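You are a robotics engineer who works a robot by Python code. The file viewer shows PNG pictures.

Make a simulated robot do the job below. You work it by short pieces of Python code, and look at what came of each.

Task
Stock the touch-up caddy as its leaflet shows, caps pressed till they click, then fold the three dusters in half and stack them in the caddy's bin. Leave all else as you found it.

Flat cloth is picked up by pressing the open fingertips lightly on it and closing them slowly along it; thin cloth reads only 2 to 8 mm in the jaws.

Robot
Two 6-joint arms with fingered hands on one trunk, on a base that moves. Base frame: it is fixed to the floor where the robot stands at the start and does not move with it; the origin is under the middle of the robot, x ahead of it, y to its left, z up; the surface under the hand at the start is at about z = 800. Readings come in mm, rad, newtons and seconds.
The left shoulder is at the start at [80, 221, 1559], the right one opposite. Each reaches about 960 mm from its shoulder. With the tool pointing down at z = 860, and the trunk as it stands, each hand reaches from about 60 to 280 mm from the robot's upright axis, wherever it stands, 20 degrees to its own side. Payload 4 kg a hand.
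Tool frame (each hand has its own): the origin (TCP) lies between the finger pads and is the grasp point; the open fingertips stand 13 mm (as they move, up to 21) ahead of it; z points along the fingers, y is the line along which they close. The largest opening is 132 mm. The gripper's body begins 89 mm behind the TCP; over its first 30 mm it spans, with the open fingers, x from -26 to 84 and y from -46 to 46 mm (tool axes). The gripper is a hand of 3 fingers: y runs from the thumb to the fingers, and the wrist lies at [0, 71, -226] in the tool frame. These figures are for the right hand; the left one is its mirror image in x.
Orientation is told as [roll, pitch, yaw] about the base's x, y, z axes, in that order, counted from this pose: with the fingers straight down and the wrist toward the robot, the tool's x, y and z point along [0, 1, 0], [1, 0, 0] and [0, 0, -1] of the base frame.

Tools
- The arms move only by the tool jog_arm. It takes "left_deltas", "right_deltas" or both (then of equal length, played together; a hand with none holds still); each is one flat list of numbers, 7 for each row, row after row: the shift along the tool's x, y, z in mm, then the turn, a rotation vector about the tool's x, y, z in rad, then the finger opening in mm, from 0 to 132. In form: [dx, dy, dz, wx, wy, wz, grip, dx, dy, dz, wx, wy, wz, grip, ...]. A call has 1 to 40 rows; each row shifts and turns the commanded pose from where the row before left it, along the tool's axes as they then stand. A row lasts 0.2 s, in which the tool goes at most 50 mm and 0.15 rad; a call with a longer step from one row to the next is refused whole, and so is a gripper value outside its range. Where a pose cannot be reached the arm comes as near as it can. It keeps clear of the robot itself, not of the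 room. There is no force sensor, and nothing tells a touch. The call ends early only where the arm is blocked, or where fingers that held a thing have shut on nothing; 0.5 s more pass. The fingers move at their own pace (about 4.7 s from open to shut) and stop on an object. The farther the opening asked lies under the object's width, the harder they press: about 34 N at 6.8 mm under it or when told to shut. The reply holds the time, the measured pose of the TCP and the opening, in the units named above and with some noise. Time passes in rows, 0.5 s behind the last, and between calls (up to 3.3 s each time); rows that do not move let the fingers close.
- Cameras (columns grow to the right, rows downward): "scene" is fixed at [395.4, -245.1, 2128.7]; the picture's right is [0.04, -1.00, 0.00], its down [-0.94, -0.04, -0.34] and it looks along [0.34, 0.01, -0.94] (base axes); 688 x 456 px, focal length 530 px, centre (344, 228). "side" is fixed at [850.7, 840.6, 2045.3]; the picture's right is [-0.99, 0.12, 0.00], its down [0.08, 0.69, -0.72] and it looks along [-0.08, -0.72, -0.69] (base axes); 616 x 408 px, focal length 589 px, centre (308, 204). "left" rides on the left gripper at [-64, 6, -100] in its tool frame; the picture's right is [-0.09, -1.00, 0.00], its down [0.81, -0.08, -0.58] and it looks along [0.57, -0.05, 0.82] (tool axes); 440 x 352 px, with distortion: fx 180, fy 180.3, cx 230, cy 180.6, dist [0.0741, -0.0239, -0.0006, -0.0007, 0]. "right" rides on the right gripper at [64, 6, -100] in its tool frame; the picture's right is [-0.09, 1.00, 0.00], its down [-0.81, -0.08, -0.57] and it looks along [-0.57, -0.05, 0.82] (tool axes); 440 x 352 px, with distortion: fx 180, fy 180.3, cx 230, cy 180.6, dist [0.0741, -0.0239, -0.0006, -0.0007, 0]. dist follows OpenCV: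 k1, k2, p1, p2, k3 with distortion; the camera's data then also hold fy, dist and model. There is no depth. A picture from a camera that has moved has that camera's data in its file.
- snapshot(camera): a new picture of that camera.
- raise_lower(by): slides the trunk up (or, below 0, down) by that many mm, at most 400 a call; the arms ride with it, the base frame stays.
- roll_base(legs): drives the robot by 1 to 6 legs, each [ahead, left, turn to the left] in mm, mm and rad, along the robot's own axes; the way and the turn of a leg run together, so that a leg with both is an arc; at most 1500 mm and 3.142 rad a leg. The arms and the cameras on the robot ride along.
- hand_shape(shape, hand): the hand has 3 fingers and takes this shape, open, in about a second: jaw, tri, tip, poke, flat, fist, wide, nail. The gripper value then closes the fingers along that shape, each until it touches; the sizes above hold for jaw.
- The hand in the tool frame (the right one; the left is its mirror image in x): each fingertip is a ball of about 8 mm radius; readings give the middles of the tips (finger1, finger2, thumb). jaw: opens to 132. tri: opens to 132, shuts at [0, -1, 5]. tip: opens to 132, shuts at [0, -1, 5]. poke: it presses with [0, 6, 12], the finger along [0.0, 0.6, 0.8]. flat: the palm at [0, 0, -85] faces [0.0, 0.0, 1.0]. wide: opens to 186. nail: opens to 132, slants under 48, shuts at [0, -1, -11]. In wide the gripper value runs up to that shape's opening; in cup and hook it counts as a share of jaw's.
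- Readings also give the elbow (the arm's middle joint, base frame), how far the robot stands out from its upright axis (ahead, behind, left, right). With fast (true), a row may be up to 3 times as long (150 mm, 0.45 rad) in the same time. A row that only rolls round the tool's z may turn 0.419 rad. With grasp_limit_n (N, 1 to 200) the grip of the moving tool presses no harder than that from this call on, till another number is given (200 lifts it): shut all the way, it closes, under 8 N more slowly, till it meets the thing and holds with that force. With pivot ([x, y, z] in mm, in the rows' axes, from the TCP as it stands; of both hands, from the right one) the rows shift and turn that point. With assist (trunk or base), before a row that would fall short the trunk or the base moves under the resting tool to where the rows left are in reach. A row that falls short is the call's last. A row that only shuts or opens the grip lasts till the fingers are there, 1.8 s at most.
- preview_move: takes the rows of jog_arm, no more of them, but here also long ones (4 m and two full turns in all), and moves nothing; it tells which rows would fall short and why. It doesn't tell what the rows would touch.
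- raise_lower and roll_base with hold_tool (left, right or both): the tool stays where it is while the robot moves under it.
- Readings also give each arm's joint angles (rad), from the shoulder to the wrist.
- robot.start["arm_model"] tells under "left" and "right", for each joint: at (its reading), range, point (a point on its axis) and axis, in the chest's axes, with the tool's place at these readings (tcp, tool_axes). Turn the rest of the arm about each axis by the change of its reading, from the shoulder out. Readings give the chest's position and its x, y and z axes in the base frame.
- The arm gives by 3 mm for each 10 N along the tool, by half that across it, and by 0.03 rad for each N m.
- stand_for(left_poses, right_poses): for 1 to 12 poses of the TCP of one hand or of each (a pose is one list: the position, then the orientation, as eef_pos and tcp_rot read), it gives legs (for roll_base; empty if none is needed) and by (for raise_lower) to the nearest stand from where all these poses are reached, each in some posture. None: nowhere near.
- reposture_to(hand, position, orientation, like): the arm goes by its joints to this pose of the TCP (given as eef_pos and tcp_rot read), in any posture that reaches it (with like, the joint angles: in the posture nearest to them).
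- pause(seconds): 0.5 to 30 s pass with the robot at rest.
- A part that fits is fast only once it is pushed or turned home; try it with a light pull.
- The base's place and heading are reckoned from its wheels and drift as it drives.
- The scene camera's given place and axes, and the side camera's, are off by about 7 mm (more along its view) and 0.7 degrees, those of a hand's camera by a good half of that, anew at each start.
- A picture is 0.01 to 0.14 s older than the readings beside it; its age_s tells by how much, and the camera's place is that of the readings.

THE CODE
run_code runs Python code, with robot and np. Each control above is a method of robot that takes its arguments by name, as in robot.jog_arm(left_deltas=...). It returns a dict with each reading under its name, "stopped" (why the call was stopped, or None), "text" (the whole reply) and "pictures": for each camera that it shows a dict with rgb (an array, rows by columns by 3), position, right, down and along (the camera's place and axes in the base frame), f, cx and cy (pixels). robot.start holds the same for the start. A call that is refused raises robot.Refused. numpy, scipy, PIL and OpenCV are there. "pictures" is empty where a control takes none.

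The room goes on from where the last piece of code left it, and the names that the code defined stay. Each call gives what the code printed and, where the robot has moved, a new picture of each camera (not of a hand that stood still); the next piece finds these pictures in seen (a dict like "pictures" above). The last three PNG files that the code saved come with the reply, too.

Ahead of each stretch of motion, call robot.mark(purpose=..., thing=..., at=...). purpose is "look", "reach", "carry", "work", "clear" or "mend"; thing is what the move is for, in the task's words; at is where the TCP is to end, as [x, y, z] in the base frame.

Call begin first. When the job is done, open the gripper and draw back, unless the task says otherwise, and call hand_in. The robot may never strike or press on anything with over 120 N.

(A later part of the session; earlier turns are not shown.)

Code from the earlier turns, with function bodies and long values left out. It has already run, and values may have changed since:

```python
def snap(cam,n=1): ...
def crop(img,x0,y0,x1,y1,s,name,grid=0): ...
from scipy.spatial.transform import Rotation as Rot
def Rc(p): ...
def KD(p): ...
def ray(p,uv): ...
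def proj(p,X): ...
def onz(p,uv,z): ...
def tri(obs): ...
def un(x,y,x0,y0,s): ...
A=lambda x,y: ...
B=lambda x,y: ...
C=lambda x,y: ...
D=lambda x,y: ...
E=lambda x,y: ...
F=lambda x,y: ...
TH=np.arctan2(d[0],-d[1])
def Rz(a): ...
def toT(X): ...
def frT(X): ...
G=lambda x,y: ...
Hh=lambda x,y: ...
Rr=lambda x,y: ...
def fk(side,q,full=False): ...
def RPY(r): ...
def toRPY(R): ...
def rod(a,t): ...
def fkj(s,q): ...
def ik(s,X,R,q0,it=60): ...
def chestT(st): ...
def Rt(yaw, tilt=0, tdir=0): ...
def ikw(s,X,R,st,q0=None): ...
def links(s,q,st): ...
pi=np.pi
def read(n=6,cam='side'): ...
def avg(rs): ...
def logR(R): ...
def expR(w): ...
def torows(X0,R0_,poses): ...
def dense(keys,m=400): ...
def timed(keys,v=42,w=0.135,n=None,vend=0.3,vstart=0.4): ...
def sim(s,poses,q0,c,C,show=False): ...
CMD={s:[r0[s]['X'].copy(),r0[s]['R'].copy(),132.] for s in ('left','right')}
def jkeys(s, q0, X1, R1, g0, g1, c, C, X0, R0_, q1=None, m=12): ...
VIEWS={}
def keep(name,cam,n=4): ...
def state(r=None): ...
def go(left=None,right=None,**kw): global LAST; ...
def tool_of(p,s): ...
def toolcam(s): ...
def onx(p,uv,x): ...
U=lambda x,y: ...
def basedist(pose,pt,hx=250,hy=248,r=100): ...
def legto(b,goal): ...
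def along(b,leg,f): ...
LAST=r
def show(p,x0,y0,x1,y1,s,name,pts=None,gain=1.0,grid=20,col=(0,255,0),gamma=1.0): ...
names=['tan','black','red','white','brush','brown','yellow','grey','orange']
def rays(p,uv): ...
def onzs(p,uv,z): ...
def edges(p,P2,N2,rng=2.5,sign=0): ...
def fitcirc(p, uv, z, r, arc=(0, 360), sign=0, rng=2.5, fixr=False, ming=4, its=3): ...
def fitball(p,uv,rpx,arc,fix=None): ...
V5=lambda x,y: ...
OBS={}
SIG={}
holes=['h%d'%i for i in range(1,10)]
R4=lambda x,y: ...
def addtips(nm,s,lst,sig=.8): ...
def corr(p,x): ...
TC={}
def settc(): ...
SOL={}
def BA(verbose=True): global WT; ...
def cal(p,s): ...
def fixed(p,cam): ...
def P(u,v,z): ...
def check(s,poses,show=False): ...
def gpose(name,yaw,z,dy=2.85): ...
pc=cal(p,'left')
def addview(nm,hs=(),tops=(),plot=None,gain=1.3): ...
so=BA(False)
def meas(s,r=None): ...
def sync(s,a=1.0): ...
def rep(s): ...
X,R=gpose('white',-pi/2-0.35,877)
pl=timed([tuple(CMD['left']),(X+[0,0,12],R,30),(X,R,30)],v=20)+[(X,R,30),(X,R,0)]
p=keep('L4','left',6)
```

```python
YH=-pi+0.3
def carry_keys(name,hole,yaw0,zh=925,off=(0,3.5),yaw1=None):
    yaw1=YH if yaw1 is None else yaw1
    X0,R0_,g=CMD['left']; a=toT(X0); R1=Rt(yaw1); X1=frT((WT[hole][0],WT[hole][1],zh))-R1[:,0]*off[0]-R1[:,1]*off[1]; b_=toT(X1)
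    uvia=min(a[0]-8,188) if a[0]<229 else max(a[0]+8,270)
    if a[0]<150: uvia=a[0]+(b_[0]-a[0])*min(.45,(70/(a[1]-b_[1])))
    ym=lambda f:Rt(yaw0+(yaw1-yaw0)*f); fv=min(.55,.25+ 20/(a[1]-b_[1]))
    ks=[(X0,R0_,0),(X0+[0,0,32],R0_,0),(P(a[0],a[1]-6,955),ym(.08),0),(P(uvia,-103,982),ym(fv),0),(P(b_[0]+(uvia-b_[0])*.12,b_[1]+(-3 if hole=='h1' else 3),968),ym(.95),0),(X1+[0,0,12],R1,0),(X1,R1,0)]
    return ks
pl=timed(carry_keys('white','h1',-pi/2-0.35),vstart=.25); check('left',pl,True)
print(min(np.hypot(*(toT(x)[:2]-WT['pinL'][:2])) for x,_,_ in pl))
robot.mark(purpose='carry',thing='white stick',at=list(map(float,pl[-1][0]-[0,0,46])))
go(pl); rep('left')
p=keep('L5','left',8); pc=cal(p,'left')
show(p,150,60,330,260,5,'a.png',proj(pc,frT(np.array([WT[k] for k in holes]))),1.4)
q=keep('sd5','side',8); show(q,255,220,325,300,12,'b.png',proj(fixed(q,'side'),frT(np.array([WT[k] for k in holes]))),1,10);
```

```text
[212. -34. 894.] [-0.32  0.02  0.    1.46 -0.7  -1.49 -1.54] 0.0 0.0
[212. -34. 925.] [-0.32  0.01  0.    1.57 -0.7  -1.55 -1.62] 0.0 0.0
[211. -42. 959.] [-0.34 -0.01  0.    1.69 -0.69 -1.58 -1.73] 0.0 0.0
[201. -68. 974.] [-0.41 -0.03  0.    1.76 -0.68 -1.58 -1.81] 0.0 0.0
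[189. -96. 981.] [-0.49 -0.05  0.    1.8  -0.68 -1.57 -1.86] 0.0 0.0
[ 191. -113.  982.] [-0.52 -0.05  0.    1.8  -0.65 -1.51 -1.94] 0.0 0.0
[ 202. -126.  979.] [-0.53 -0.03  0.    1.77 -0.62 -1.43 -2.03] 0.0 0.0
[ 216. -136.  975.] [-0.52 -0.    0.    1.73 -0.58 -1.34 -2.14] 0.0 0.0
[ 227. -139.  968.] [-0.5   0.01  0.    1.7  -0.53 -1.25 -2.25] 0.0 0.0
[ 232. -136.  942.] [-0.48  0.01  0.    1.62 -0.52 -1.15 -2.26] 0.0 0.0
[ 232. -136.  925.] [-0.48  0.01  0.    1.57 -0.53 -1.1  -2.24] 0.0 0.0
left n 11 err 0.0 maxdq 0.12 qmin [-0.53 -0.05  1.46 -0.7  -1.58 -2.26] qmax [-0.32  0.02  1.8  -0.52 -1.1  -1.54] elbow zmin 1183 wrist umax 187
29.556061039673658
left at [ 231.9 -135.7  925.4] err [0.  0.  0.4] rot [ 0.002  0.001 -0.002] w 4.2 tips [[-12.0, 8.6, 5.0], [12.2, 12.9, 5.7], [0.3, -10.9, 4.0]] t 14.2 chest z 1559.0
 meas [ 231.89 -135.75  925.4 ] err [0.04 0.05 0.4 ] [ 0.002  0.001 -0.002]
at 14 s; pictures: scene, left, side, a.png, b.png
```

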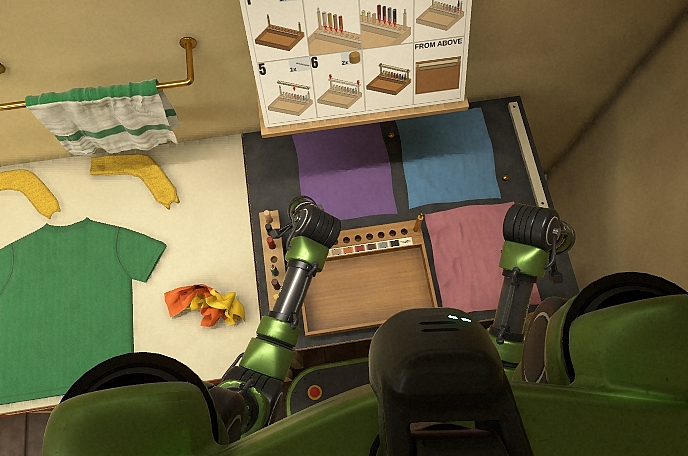

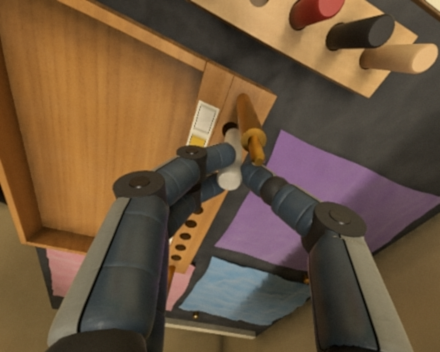

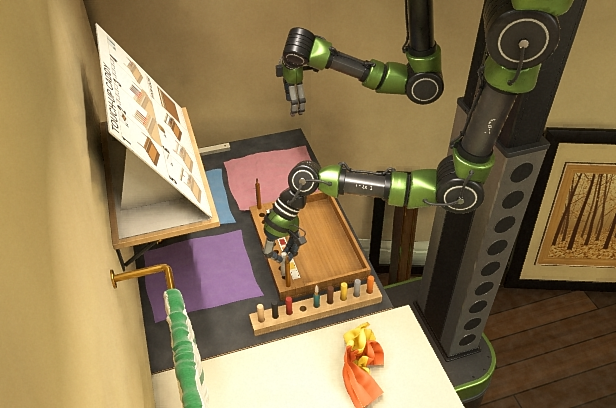

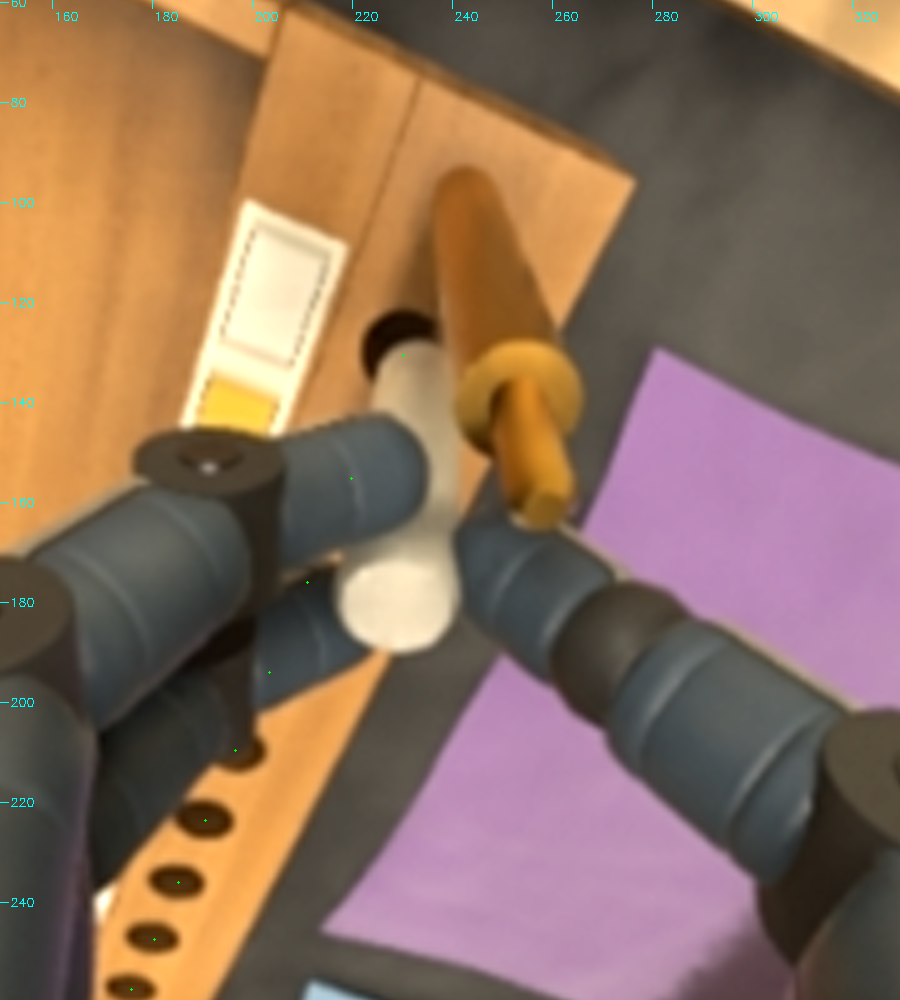

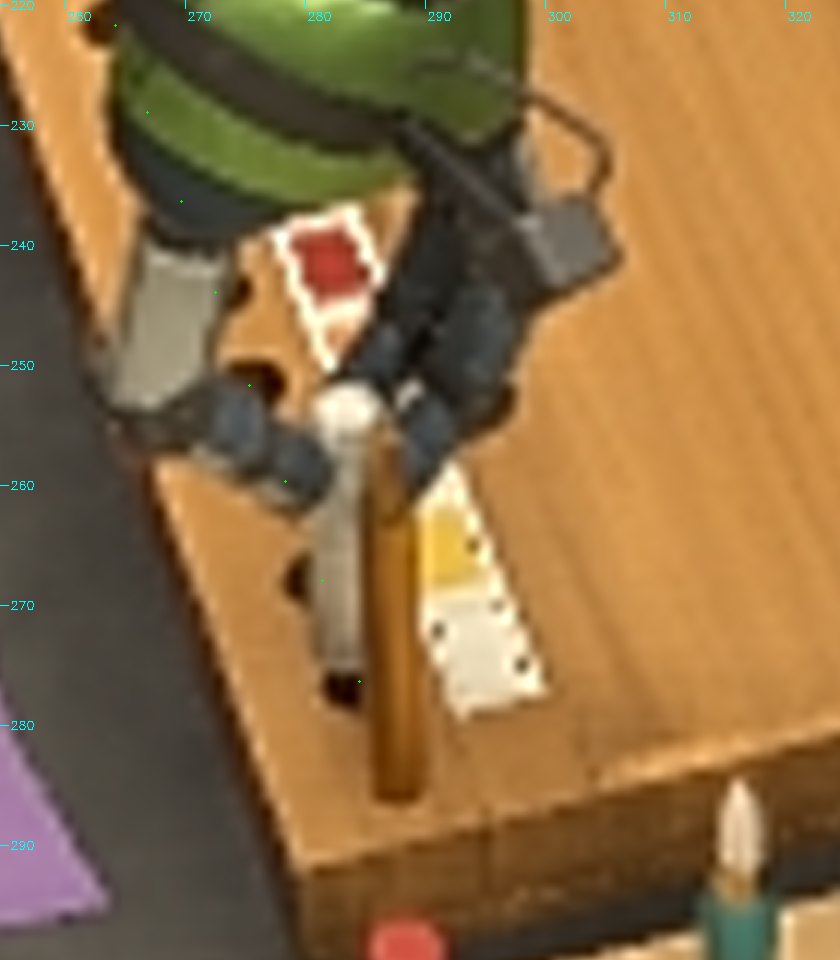

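```python
addview('L5',['h5','h6','h7','h8','h9'],[])
p=VIEWS['L5']; pc=cal(p,'left'); Es=[]
f=fitcirc(pc,proj(pc,frT(WT['h1'])),WT['h1'][2],8.55,arc=(85,215),sign=1,fixr=True); print('h1',toT(f['c'])-WT['h1'],f['res']); OBS['L5','h1']=f['uv']; SIG['L5','h1']=.25; Es.append(f['E'])
f=fitcirc(pc,un(518,392,150,60,5),WT['shL'][2],6.5,arc=(-30,250)); print('shL',toT(f['c']),f['r'],f['res']); OBS['L5','shL']=f['uv']; SIG['L5','shL']=.3; Es.append(f['E'])
f=fitcirc(pc,un(543,507,150,60,5),WT['pinL'][2],2.5,rng=1.5); print('pinL',toT(f['c']),f['r'],f['res']); OBS['L5','pinL']=f['uv']; SIG['L5','pinL']=.6; Es.append(f['E'])
OBS['L5','purFL']=np.array(un(655,346,150,60,5)); SIG['L5','purFL']=.7; OBS['L5','purFR']=np.array(un(320,931,150,60,5)); SIG['L5','purFR']=.7
addview('L5',[],['black','tan']); addview('L4',['h4','h5','h6'],['brown','red','black','tan'])
so=BA(False); print(so.cost,SOL['left'],SOL['cad'],WT['shL'],WT['pinL'],WT['white'],[SOL['vL%d'%i][:3] for i in (2,3,4,5)])
pc=corr(cal(p,'left'),SOL['vL5']); Xm,Rm=meas('left')
ft=fitcirc(pc,un(398,604,150,60,5),Xm[2]+5,7.4,rng=2); print('top',toT(ft['c']),ft['r'],ft['res'],Rm.T@(ft['c']-Xm)); Es.append(ft['E'])
for L in (70,73,76,79):
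    fb=fitcirc(pc,un(420,380,150,60,5),Xm[2]+5-L,7.5,arc=(65,190),fixr=True); print(L,'bot',toT(fb['c'])-WT['h1'],fb['res'],Rm.T@(fb['c']-Xm))
Es.append(fb['E'])
show(p,200,100,280,200,10,'a.png',np.vstack(Es),1.2,10)
qc=fixed(VIEWS['sd5'],'side')
a=np.linspace(0,2*pi,24); ring=np.c_[np.cos(a),np.sin(a),0*a]
print(proj(qc,ft['c']),un(348,408,255,220,12))
for L in (70,73,76,79): print(L,proj(qc,np.r_[fb['c'][:2],Xm[2]+5-L]+7.5*ring)[:,1].max())
img=VIEWS['sd5']['rgb'].astype(int); print(img[270:281,281:286].sum(2)); print(img[249:258,281:287].sum(2))
show(p,230,0,350,60,8,'b.png',None,1.3,10);
```

```text
h5 [-0.37  0.42  0.  ] r 8.56 res 0.06 n 28
h6 [-0.1   0.15  0.  ] r 8.22 res 0.06 n 48
h7 [-0.46  0.15  0.  ] r 8.26 res 0.05 n 48
h8 [-0.52  0.29  0.  ] r 8.28 res 0.03 n 48
h9 [-0.48  0.44  0.  ] r 8.20 res 0.03 n 48
h1 [-0.276  0.545  0.   ] 0.03907014622457463
shL [ 228.527 -106.74   934.929] 6.543791611516609 0.07057639236189368
pinL [ 228.304 -106.557  956.203] 2.8564829909840523 0.30052323973829664
black [0.3  0.57 0.  ] r 6.92 res 0.09 n 44
tan [0.16 0.9  0.  ] r 7.06 res 0.08 n 44
h4 [0.09 0.06 0.  ] r 8.57 res 0.05 n 48
h5 [-0.01  0.23  0.  ] r 8.51 res 0.06 n 48
h6 [0.24 0.72 0.  ] r 8.11 res 0.03 n 16
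brown [0.07 0.3  0.  ] r 7.78 res 0.06 n 37
red [0.   0.23 0.  ] r 6.95 res 0.16 n 44
black [-0.46  0.01  0.  ] r 7.32 res 0.23 n 45
tan [-0.38  0.32  0.  ] r 7.48 res 0.12 n 46
26.557158366138818 [-3.799 -0.24   1.363  0.001  0.     0.002] [ 227.99  -256.477  842.732   -0.004   29.968] [ 228.539 -106.682  935.595] [ 228.309 -106.448  956.612] [210.724 -36.1   881.981] [array([ 0.368, -0.016, -0.205]), array([ 0.022, -0.01 , -0.017]), array([-0.102,  0.06 , -0.16 ]), array([0.068, 0.076, 0.476])]
top [ 227.977 -138.109  930.4  ] 7.064418477688653 0.11430022755785907 [ 1.101  4.429 -5.002]
70 bot [ 1.855  1.868 17.668] 0.03483275178957604 [-1.28   1.154 65.003]
73 bot [ 2.235  0.926 14.668] 0.031128359158943797 [-0.262  1.066 68.001]
76 bot [ 2.621 -0.009 11.668] 0.044677286391295555 [ 0.752  0.972 70.999]
79 bot [ 3.008 -0.945  8.668] 0.05331203688980405 [ 1.765  0.877 73.997]
[283.453 253.608] (283.5416666666667, 253.54166666666666)
70 274.21454514408595
73 274.95442179550093
76 275.69227985874886
79 276.42812758347645
[[324 363 401 452 185]
 [299 339 381 428 184]
 [266 328 376 404 185]
 [255 325 328 351 186]
 [253 301 280 310 209]
 [356 300 324 332 228]
 [368  87 109  73 176]
 [307  66  47  49 191]
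 [421 182  76  59 195]
 [375 368 320 216 203]
 [374 346 343 322 263]]
[[648 679 349 131 182 194]
 [421 728 213 206 179 184]
 [407 208 151 204 196 107]
 [359 480 628 619 484 154]
 [585 720 705 714 638 441]
 [566 715 687 703 728 442]
 [430 637 606 618 537 308]
 [350 542 428 427 363 335]
 [199 420 448 452 372 307]]
at 14 s; pictures: a.png, b.png
```

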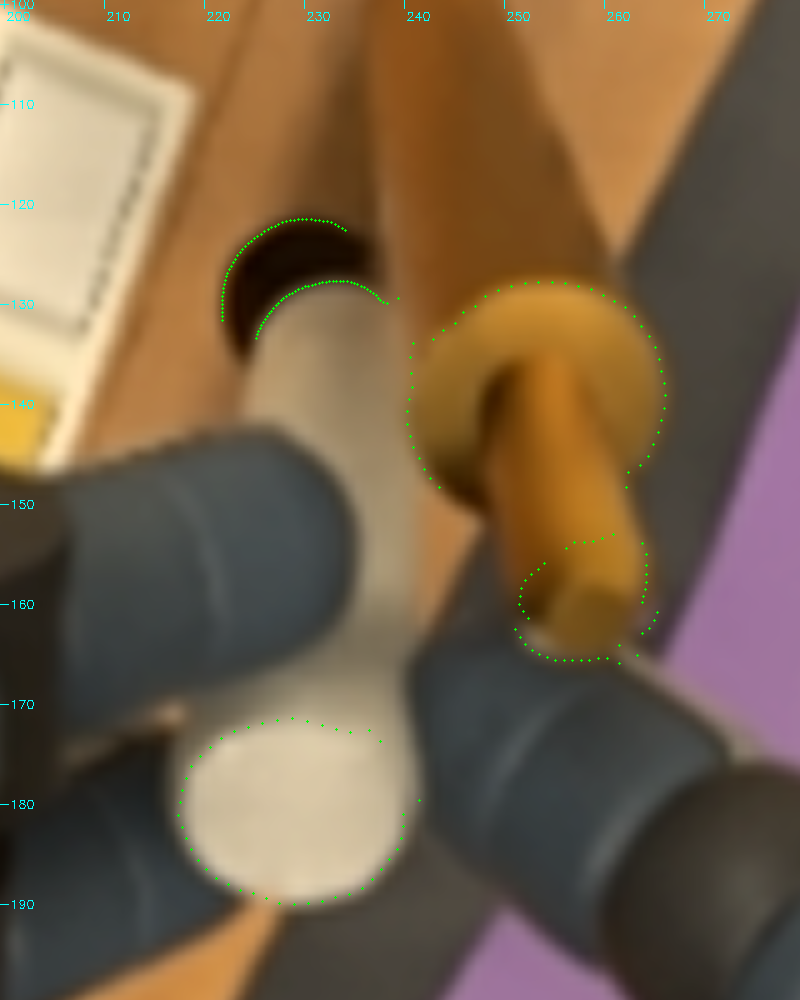

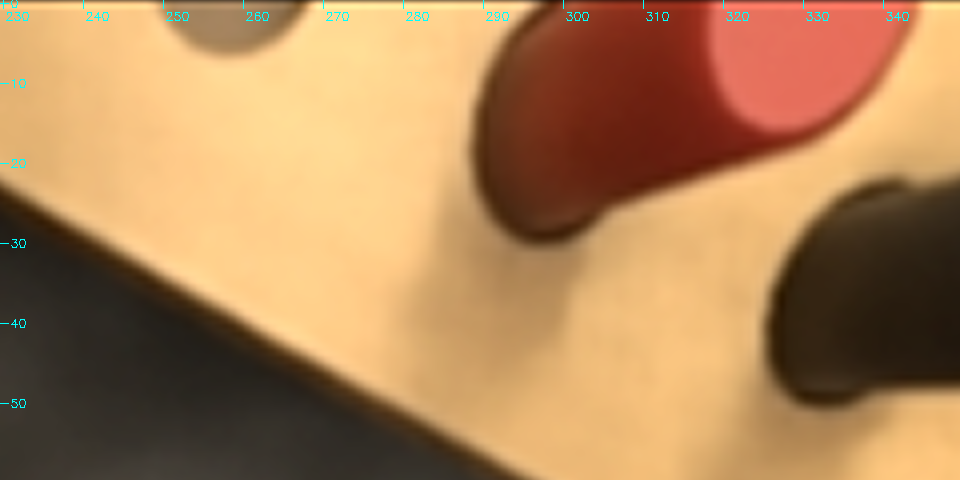

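```python
OBS['L5','pinL']=np.array((258.5,161.7)); SIG['L5','pinL']=1.0
LS=75.
def stickpose(nm,Ls=LS,guess_top=(229.5,180.5),guess_bot=(233,135),ztop=5,rb=7.5,arc=(-50,60)):
    p=VIEWS[nm]; pc=cal(p,'left'); pc=corr(pc,SOL.get('v'+nm,np.zeros(6))); Xm,Rm=tool_of(p,'left')
    ft=fitcirc(pc,guess_top,Xm[2]+ztop,7.2,rng=2.5,ming=2)
    d=toT(pc['position'])-toT(Xm); a=np.degrees(np.arctan2(d[1],d[0]))
    fb=fitcirc(pc,guess_bot,Xm[2]+ztop-Ls,rb,arc=(a+arc[0],a+arc[1]),fixr=True,ming=2,rng=3)
    print('top',(Rm.T@(ft['c']-Xm)).round(2),'r %.2f res %.2f n %d'%(ft['r'],ft['res'],ft['n']),'bot',(Rm.T@(fb['c']-Xm)).round(2),'res %.2f n %d'%(fb['res'],fb['n']),fb['uv'].round(1))
    return ft,fb
def align(top,bot,target,Xm,Rm):
    # pose that makes the held axis plumb with its lower end at target
    a=(bot-top)/np.linalg.norm(bot-top); w=np.cross(a,[0,0,-1.]); dR=expR(w)
    return target-dR@(bot-Xm),dR@Rm
def insert_poses(top,bot,hole,zend=815,zs=(852,848,846,841,834,826,819),g=0):
    Xm,Rm=meas('left'); out=[]
    dX=CMD['left'][0]-Xm; dRc=Rm.T@CMD['left'][1]
    for z in list(zs)+[zend]:
        X,R=align(top,bot,frT((WT[hole][0],WT[hole][1],z)),Xm,Rm); out.append((X+dX,R@dRc,g))
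    return out
ft,fb=stickpose('L5'); print(toT(fb['c'])-WT['h1'])
pl=insert_poses(ft['c'],fb['c'],'h1'); print([toT(x).round(1) for x,_,_ in pl])
go(pl); 
p=keep('L6','left',6); show(p,170,80,300,220,7,'a.png',None,1.2,10)
q=keep('sd6','side',6); show(q,255,230,325,300,12,'b.png',None,1,10);
```

```text
top [ 1.1   4.43 -5.  ] r 7.06 res 0.11 n 44 bot [ 0.41  0.98 70.  ] res 0.03 n 48 [232.8 135.5]
[ 2.51   0.311 12.668]
[array([ 232.2, -134.4,  921.5]), array([ 232.2, -134.4,  917.5]), array([ 232.2, -134.4,  915.5]), array([ 232.2, -134.4,  910.5]), array([ 232.2, -134.4,  903.5]), array([ 232.2, -134.4,  895.5]), array([ 232.2, -134.4,  888.5]), array([ 232.2, -134.4,  884.5])]
left at [ 231.7 -134.2  884.7] err [-0.5  0.2  0.2] rot [ 0.002  0.002 -0.002] w 4.2 tips [[-12.0, 8.6, 5.0], [12.2, 12.9, 5.7], [0.3, -10.9, 4.0]] t 16.1 chest z 1559.0
at 16 s; pictures: scene, left, side, a.png, b.png
```

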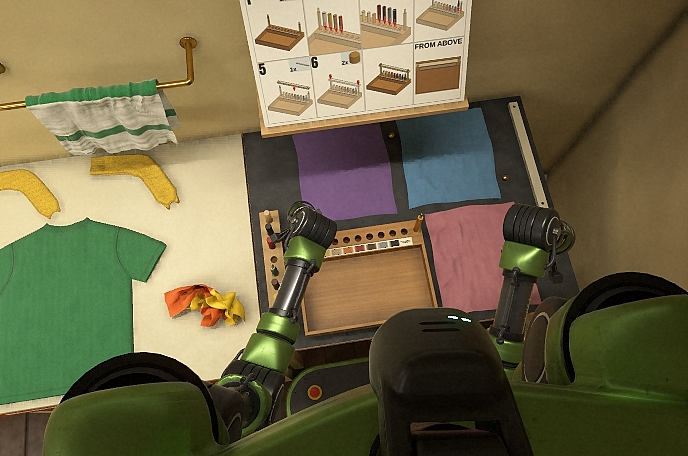

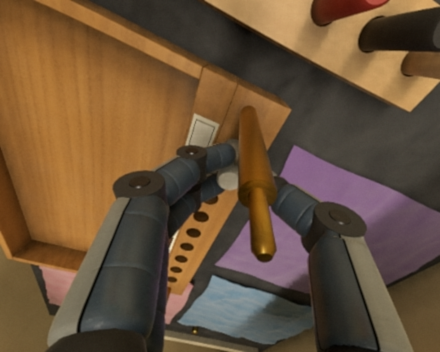

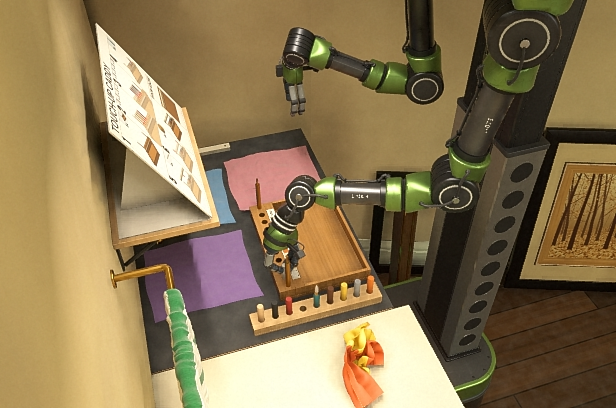

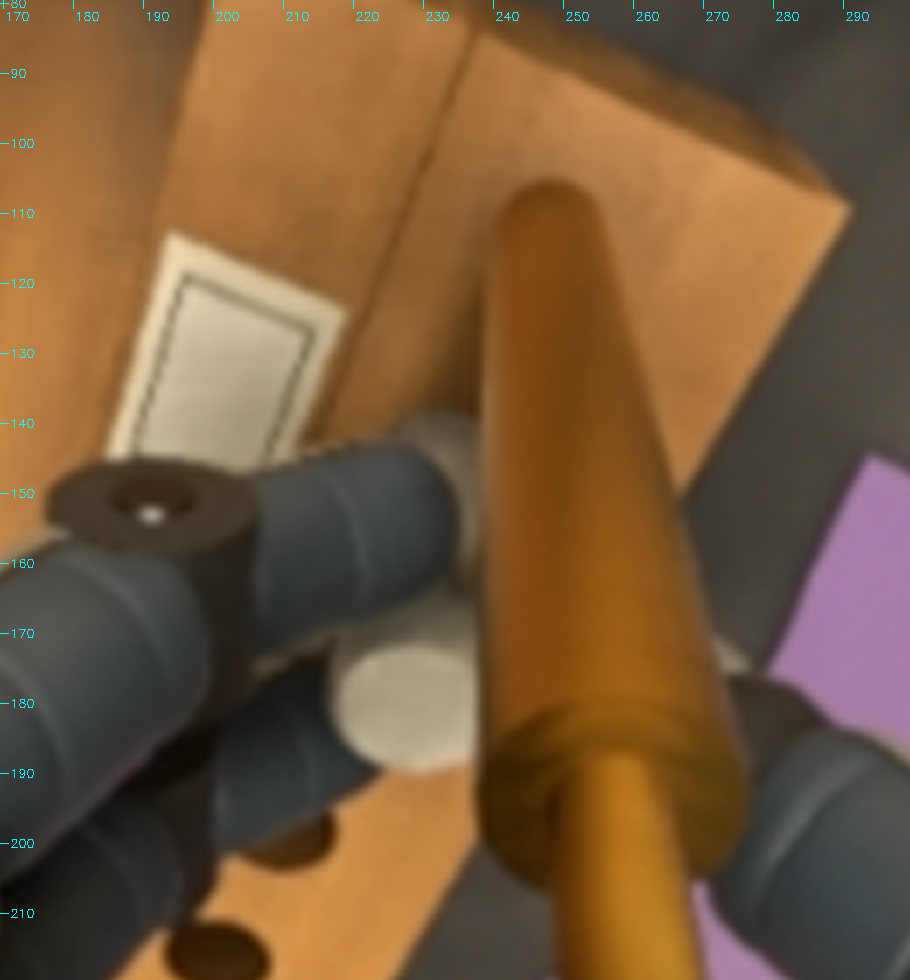

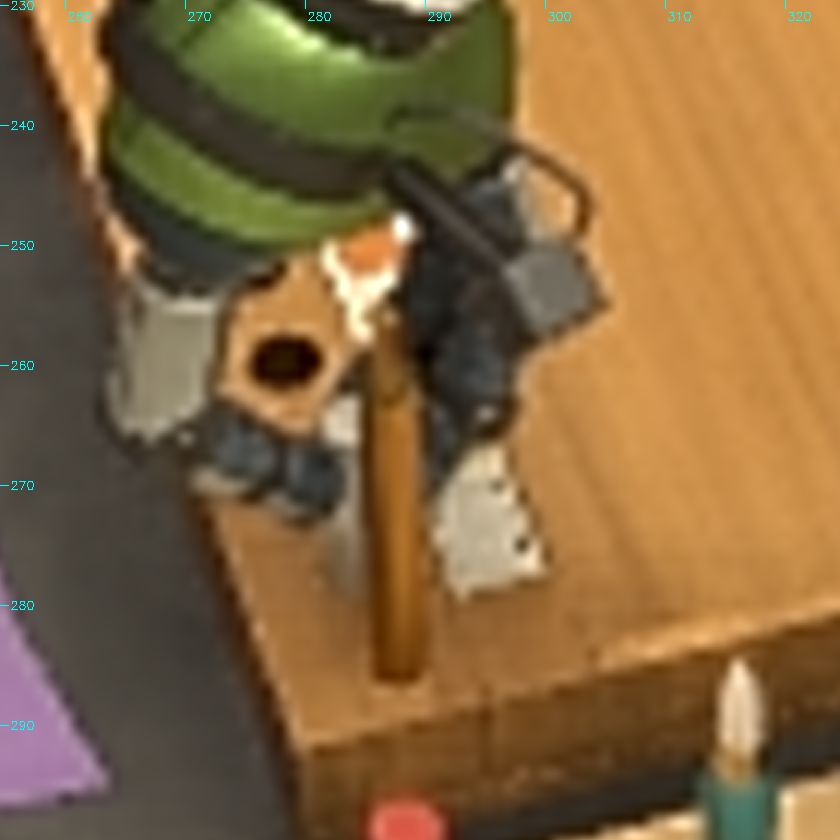

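```python
def release(hole,yaw=None,zc=950,g=28):
    X0,R0_,_=CMD['left']; X1=np.r_[X0[:2],zc]; R1=Rt(YH if yaw is None else yaw)
    pl=[(X0,R0_,g)]+timed([(X0,R0_,g),(X0+[0,0,20],R0_,g),(X1,R1,g)],vend=.6)
    robot.mark(purpose='clear',thing=CUR,at=list(map(float,X1))); go(pl)
CUR='white stick'; release('h1')
p=keep('L7','left',6); pc=cal(p,'left')
for z in (884,887,890):
    f=fitcirc(pc,proj(pc,frT((*WT['h1'][:2],887))),z,7.2); print(z,toT(f['c'])-WT['h1'],f['r'])
show(p,150,60,330,260,5,'a.png',f['E'],1.2,10)
q=keep('sd7','side',6); show(q,255,230,325,300,12,'b.png',proj(fixed(q,'side'),frT((*WT['h1'][:2],887))),1,10);
```

```text
left at [ 231.7 -134.5  950.4] err [-0.4 -0.1  0.4] rot [-0.001  0.004 -0.002] w 26.8 tips [[-12.2, 21.4, 4.9], [12.1, 21.6, 4.8], [-0.5, -23.6, 4.2]] t 18.4 chest z 1559.0
884 [-0.953 -0.449 41.268] 7.683175079281932
887 [-1.389  0.669 44.268] 7.542419555935176
890 [-1.825  1.787 47.268] 7.401667484500022
at 18 s; pictures: scene, left, side, a.png, b.png
```

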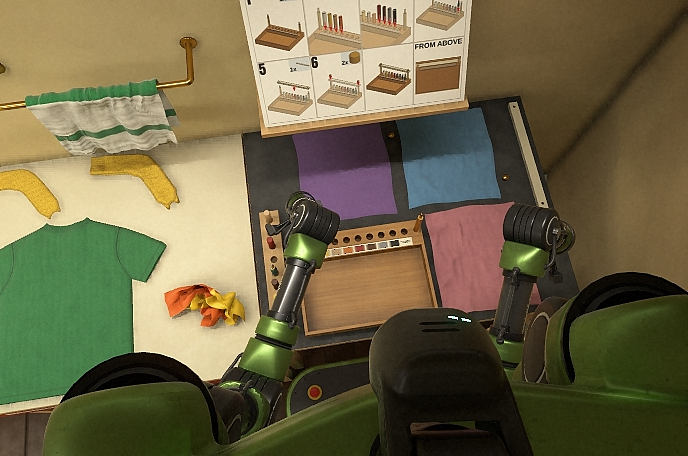

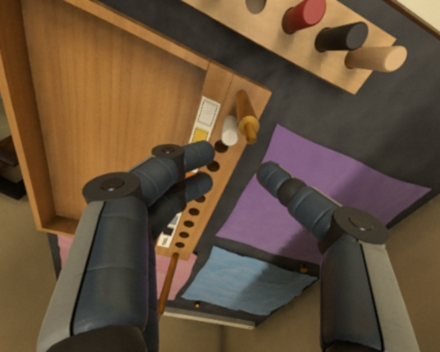

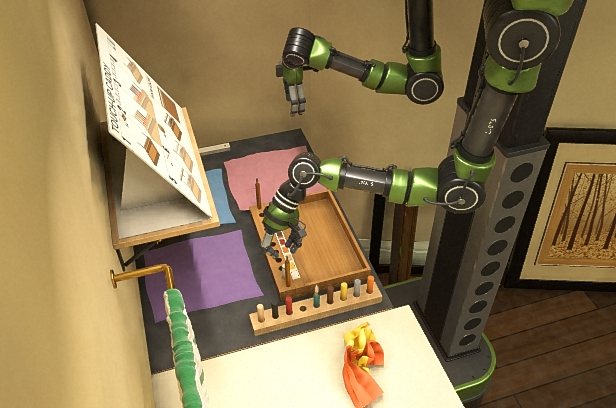

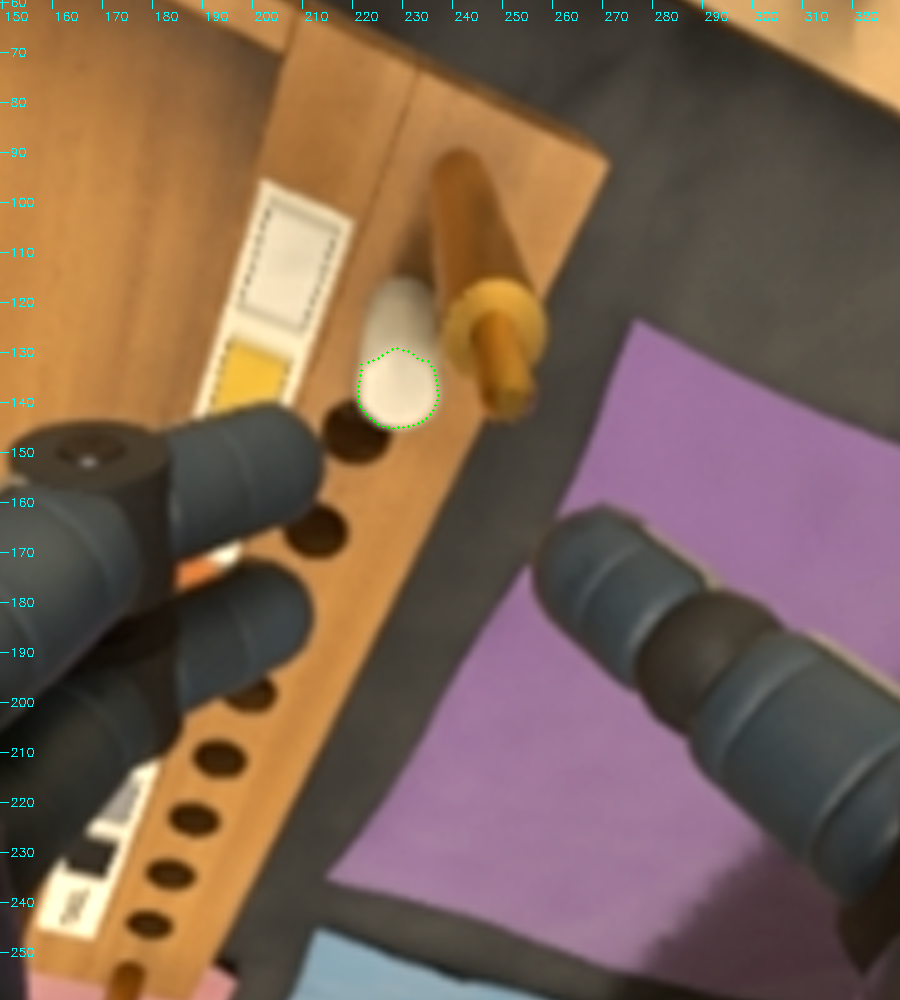

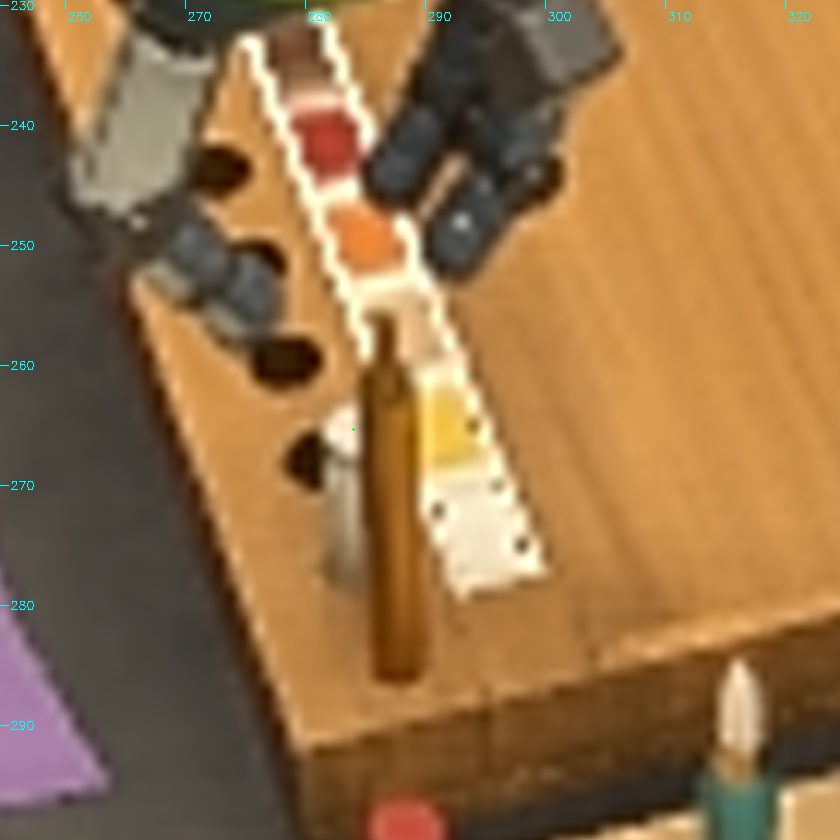

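```python
addview('L7',['h6','h7','h8','h9'],['black','tan','red'])
so=BA(False); print(so.cost,SOL['left'],SOL['cad'])
def handpts(s,g):
    yt=max(g,0)/2+8.5; yk=np.interp(g,[0,34,60,132],[42,50,53,58]); out=[]
    for x,sg in ((0,-1),(12,1),(-12,1)):
        ch=np.array([[x,sg*yt,4.5,8],[x,sg*(yt+(yk-yt)*.45),-15,9.5],[x,sg*yk,-46,11.5],[x,sg*35,-92,13]])
        for a,b_ in zip(ch[:-1],ch[1:]): out+=[a+(b_-a)*f for f in np.linspace(0,1,7)]
    m=1 if s=='right' else -1
    for x in np.linspace(-24,24,7):
        for y in np.linspace(-42,42,9): out.append([x,y,-89,4])
    for x in (35,45,55,65,75): out.append([m*x,6,-100,11]); 
    for y in (-8,20): out.append([m*64,y,-100,11]); out.append([m*74,y,-100,11])
    return np.array(out,float)
PLACED={'white':'h1'}
def obstacles(skip=()):
    ob={}
    for k in ('L','R'):
        ob['post'+k]=(*WT['sh'+k][:2],6.5,935.6); ob['pin'+k]=(*WT['sh'+k][:2],2.6,957)
    for k in names:
        if k in skip: continue
        if k in PLACED: ob[k]=(*WT[PLACED[k]][:2],7.5,887 if k!='brush' else 909)
        else: ob[k]=(*WT[k][:2],7.5,882 if k!='brush' else 904)
    return ob
def clearance(s,poses,skip=(),held=None,gmin=4):
    ob=obstacles(skip); best={}
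    pp=[tuple(CMD[s])]+list(poses)
    for (Xa,Ra,ga),(Xb,Rb,gb) in zip(pp[:-1],pp[1:]):
        for f in (.25,.5,.75,1):
            X=Xa+(Xb-Xa)*f; R=Ra@expR(logR(Ra.T@Rb)*f); H=handpts(s,max(gmin,ga+(gb-ga)*f))
            if held is not None: H=np.vstack([H,held])
            Wp=toT(H[:,:3]@R.T+X)
            for k,(u,v,r,zt) in ob.items():
                dr=np.hypot(Wp[:,0]-u,Wp[:,1]-v)-r; dz=Wp[:,2]-zt
                d=(np.hypot(np.maximum(dr,0),np.maximum(dz,0))+np.minimum(np.maximum(dr,dz),0)-H[:,3]).min()
                best[k]=min(best.get(k,1e9),d)
    print('clearance',{k:round(float(v),1) for k,v in best.items() if v<15})
    return min(best.values())
STK=np.array([[.5,2.5,z,7.5] for z in np.linspace(0,63,10)])
def reach_poses(name,yaw,z=877,g=28,dy=3.5):
    X0,R0_,g0=CMD['left']; a=toT(X0); X,R=gpose(name,yaw,z,dy); b_=toT(X); y0=YH
    ym=lambda f:Rt(y0+(yaw-y0)*f); fv=np.clip((-105-a[1])/(b_[1]-a[1]),.3,.75)
    ks=[(X0,R0_,g),(P(a[0]+(b_[0]-a[0])*fv,a[1]+(b_[1]-a[1])*fv,980),ym(fv),g),(P(b_[0]+(a[0]-b_[0])*.06,b_[1]-4,955),ym(.93),g),(X+[0,0,38],R,g),(X,R,g)]
    return timed(ks,vend=.15,vstart=.5)+[(X,R,g),(X,R,0)]
CUR='yellow stick'; pl=reach_poses('yellow',-pi/2-.35); check('left',pl); cl=clearance('left',pl,['yellow'])
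if cl>2:
    robot.mark(purpose='reach',thing=CUR,at=list(map(float,pl[-1][0]))); go(pl,grasp_limit_n=12)
    p=keep('Lg2','left',4); show(p,170,80,300,220,7,'a.png',None,1.2,10)
```

```text
h6 [-0.35  0.1   0.  ] r 8.31 res 0.03 n 48
h7 [-0.41  0.16  0.  ] r 8.22 res 0.04 n 48
h8 [-0.5   0.03  0.  ] r 8.23 res 0.04 n 48
h9 [-0.48 -0.03  0.  ] r 8.15 res 0.04 n 48
black [0.27 0.49 0.  ] r 7.05 res 0.12 n 46
tan [0.12 0.47 0.  ] r 7.15 res 0.10 n 46
red [0.1  0.05 0.  ] r 7.19 res 0.12 n 33
29.052945122528932 [-3.772 -0.286  1.38   0.001 -0.     0.002] [ 227.963 -256.418  842.821   -0.005   29.97 ]
left n 13 err 0.0 maxdq 0.11 qmin [-0.48 -0.26  1.67 -0.7  -1.64 -2.22] qmax [-0.44 -0.02  1.93 -0.54 -1.24 -1.42] elbow zmin 1182 wrist umax 155
clearance {'pinL': 0.6, 'brown': 13.6, 'grey': 5.8}
at 18 s; pictures: none, as the robot has not moved
```

```python
def reach_poses(name,yaw,z=877,g=28,dy=3.5,ztop=984):
    X0,R0_,g0=CMD['left']; a=toT(X0); X,R=gpose(name,yaw,z,dy); b_=toT(X); y0=YH
    ym=lambda f:Rt(y0+(yaw-y0)*f); mid=lambda f,z:P(a[0]+(b_[0]-a[0])*f,a[1]+(b_[1]-a[1])*f,z)
    f1=max(.1,(-150-a[1])/(b_[1]-a[1])); f2=np.clip((-85-a[1])/(b_[1]-a[1]),.5,.85)
    ks=[(X0,R0_,g),(mid(f1,ztop-8),ym(f1),g),(mid(f2,ztop),ym(f2),g),(P(b_[0]+(a[0]-b_[0])*.04,b_[1]-2,952),ym(.96),g),(X+[0,0,38],R,g),(X,R,g)]
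    return timed(ks,vend=.15,vstart=.5)+[(X,R,g),(X,R,0)]
CUR='yellow stick'; pl=reach_poses('yellow',-pi/2-.35); check('left',pl); cl=clearance('left',pl,['yellow'])
if cl>2:
    robot.mark(purpose='reach',thing=CUR,at=list(map(float,pl[-1][0]))); go(pl,grasp_limit_n=12)
    p=keep('Lg2','left',4); show(p,170,80,300,220,7,'a.png',None,1.2,10)
```

```text
left n 13 err 0.0 maxdq 0.11 qmin [-0.48 -0.26  1.67 -0.7  -1.64 -2.25] qmax [-0.44 -0.02  1.94 -0.53 -1.26 -1.42] elbow zmin 1182 wrist umax 157
clearance {'pinL': 7.6, 'brown': 13.6, 'grey': 5.8}
left at [103.9 -32.  877.5] err [-0.6  0.7  0.5] rot [-0.004  0.001 -0.003] w 5.2 tips [[-12.2, 11.5, 5.7], [12.4, 12.5, 5.7], [0.2, -9.8, 4.0]] t 22.6 chest z 1559.0
at 23 s; pictures: scene, left, side, a.png
```

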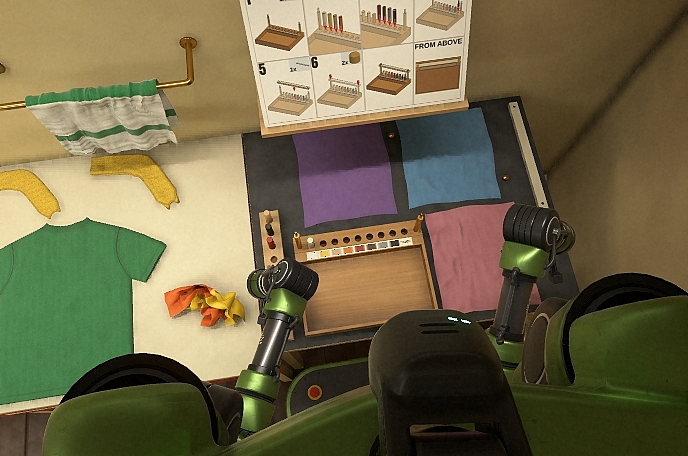

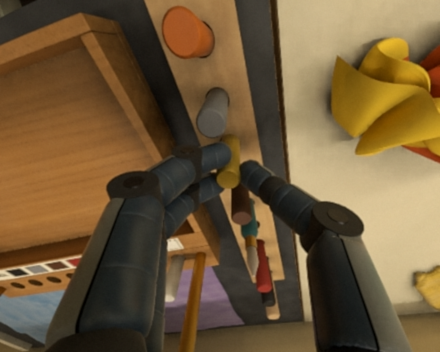

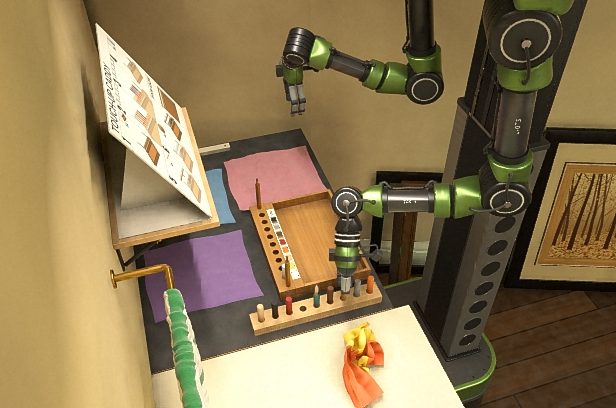

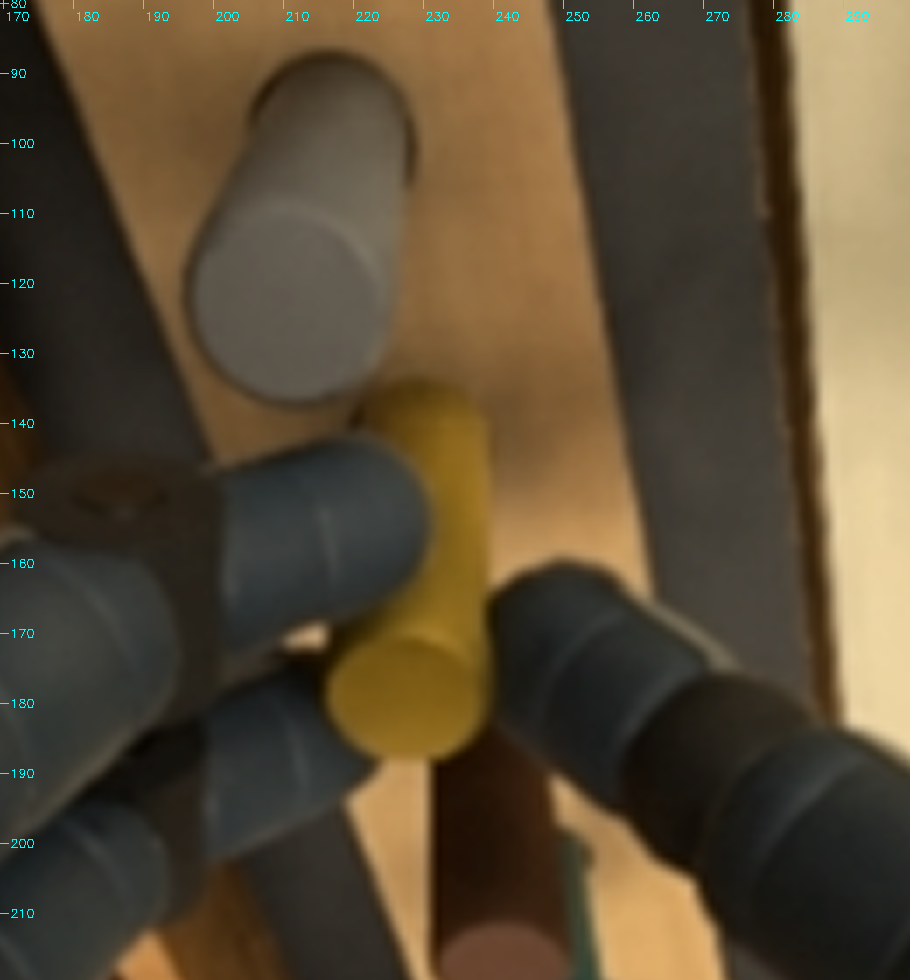

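```python
def do_carry(name,hole,yaw0,nm,zh=925,yaw1=None,off=(.5,2.5),held=STK):
    global ZTOP
    ZTOP=WT[name][2]-meas('left')[0][2]*.5-CMD['left'][0][2]*.5
    pl=timed(carry_keys(name,hole,yaw0,zh,off,yaw1),vstart=.25); Q,L=check('left',pl); cl=clearance('left',pl,[name],held)
    if cl<1.5: print('NOT MOVED'); return False
    robot.mark(purpose='carry',thing=CUR,at=list(map(float,pl[-1][0]-[0,0,42]))); go(pl)
    keep(nm,'left',8); return True
def hover_measure(nm,hole,gt=(228,179),gb=(231,134),**kw):
    i=holes.index(hole); addview(nm,holes[i+4:],[])
    p=VIEWS[nm]; pc=cal(p,'left'); Xm,Rm=tool_of(p,'left'); d=toT(pc['position'])-toT(Xm); a=np.degrees(np.arctan2(d[1],d[0]))
    fh=fitcirc(pc,proj(pc,frT(WT[hole])),WT[hole][2],8.5,arc=(a-10,a+90),sign=1,fixr=True,rng=1.5)
    Es=[]
    if fh: print('hole',(toT(fh['c'])-WT[hole]).round(2),'res %.2f n %d'%(fh['res'],fh['n'])); Es.append(fh['E'])
    ft,fb=stickpose(nm,guess_top=gt,guess_bot=gb,ztop=ZTOP,**kw); print('bottom - hole',(toT(fb['c'])-WT[hole]).round(2))
    show(p,195,105,265,200,10,'a.png',np.vstack(Es+[ft['E'],fb['E']]),1.3,10)
    return ft,fb,fh
if do_carry('yellow','h2',-pi/2-.35,'Lh2'): ft,fb,fh=hover_measure('Lh2','h2')
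```

```text
left n 11 err 0.0 maxdq 0.11 qmin [-0.57 -0.26  1.52 -0.7  -1.66 -2.19] qmax [-0.44  0.05  1.94 -0.55 -1.13 -1.45] elbow zmin 1182 wrist umax 163
clearance {'white': 14.3, 'brown': 13.6, 'grey': 6.0}
left at [ 230.4 -164.8  925.6] err [-0.2  0.5  0.6] rot [-0.001  0.002 -0.002] w 5.9 tips [[-12.2, 11.5, 5.7], [12.4, 12.5, 5.7], [0.2, -8.3, 3.6]] t 25.3 chest z 1559.0
h6 [-0.48 -0.14  0.  ] r 8.60 res 0.04 n 32
h7 [-0.19 -0.19  0.  ] r 8.36 res 0.05 n 48
h8 [-0.17 -0.34  0.  ] r 8.30 res 0.05 n 48
h9 [-0.18 -0.23  0.  ] r 8.28 res 0.02 n 48
hole [-0.29  0.09  0.  ] res 0.03 n 48
top [ 0.08  5.63 -4.72] r 7.32 res 0.26 n 46 bot [ 0.4   2.02 70.28] res 0.09 n 48 [231.8 135.3]
bottom - hole [ 0.05  0.69 12.51]
at 25 s; pictures: scene, left, side, a.png
```

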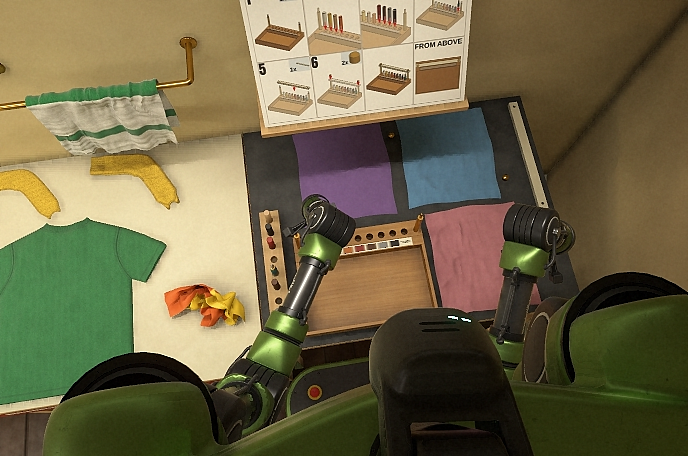

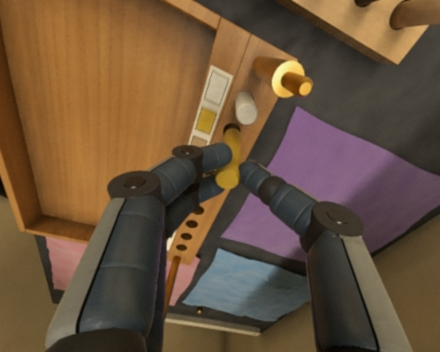

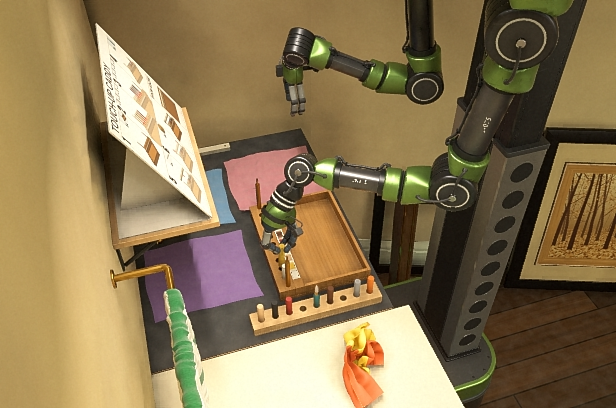

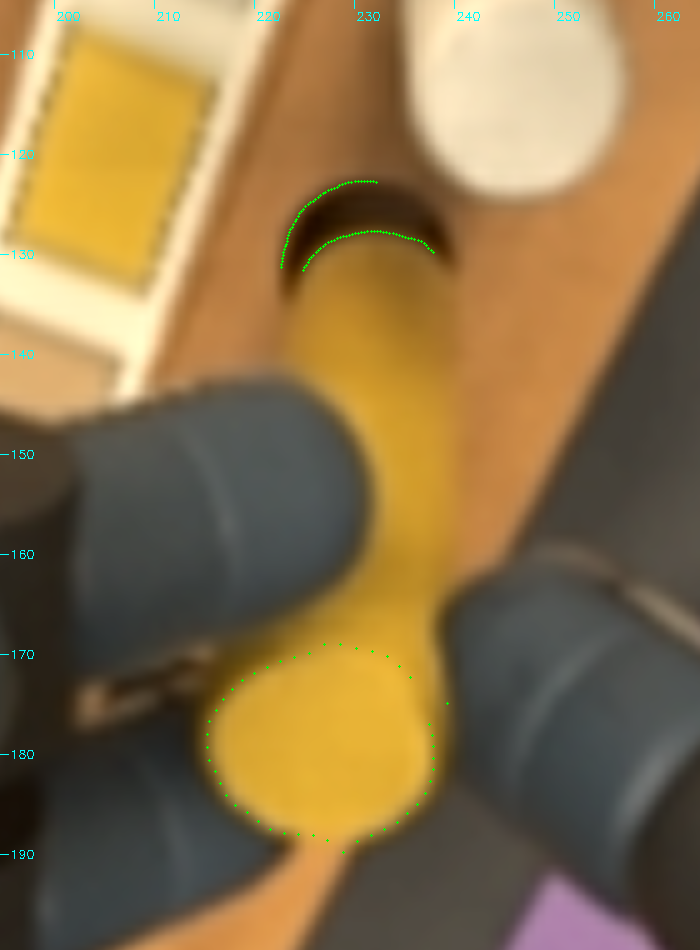

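```python
def insert_poses(top,bot,hc,zend=814,zs=(851,847,843,836,828,820),g=0):
    Xm,Rm=meas('left'); out=[]
    dX=CMD['left'][0]-Xm; dRc=Rm.T@CMD['left'][1]
    for z in list(zs)+[zend]:
        X,R=align(top,bot,np.r_[hc[:2],z],Xm,Rm); out.append((X+dX,R@dRc,g))
    return out
def do_insert(name,hole,ft,fb,fh,nm,yaw=None,**kw):
    hc=frT(WT[hole])
    if fh and fh['res']<.12 and np.linalg.norm(fh['c']-hc)<1.3: hc=hc+.75*(fh['c']-hc)
    pl=insert_poses(ft['c'],fb['c'],hc,**kw); cl=clearance('left',pl,[name])
    if cl<0.5: print('NOT MOVED'); return False
    go(pl); p=keep(nm,'left',4); Xm,Rm=tool_of(p,'left')
    f2=fitcirc(cal(p,'left'),ft['uv'],Xm[2]+ZTOP,7.2,rng=2,ming=2); sh=np.linalg.norm(f2['uv']-ft['uv']) if f2 else 99
    print('top moved px %.2f'%sh, f2 and round(f2['r'],2)); show(p,170,80,300,220,5,'b.png',f2['E'] if f2 else None,1.3,10)
    ok=sh<2 and abs(Xm[2]-CMD['left'][0][2])<2.5 and not LAST['stopped']
    if ok: PLACED[name]=hole; release(hole,yaw)
    return ok
print(do_insert('yellow','h2',ft,fb,fh,'Li2'))
```

```text
clearance {'white': 6.7}
left at [ 233.  -165.1  884. ] err [-0.6  0.1  0.5] rot [ 0.     0.001 -0.002] w 6.1 tips [[-12.2, 11.5, 5.7], [12.4, 12.5, 5.7], [-0.3, -10.2, 3.7]] t 27.1 chest z 1559.0
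top moved px 0.56 6.98
left at [ 232.9 -164.5  950.4] err [-0.6  0.8  0.4] rot [ 0.001 -0.002 -0.   ] w 27.7 tips [[-11.9, 22.1, 4.9], [12.5, 22.0, 5.6], [0.0, -23.4, 4.6]] t 29.7 chest z 1559.0
True
at 30 s; pictures: scene, left, side, b.png
```

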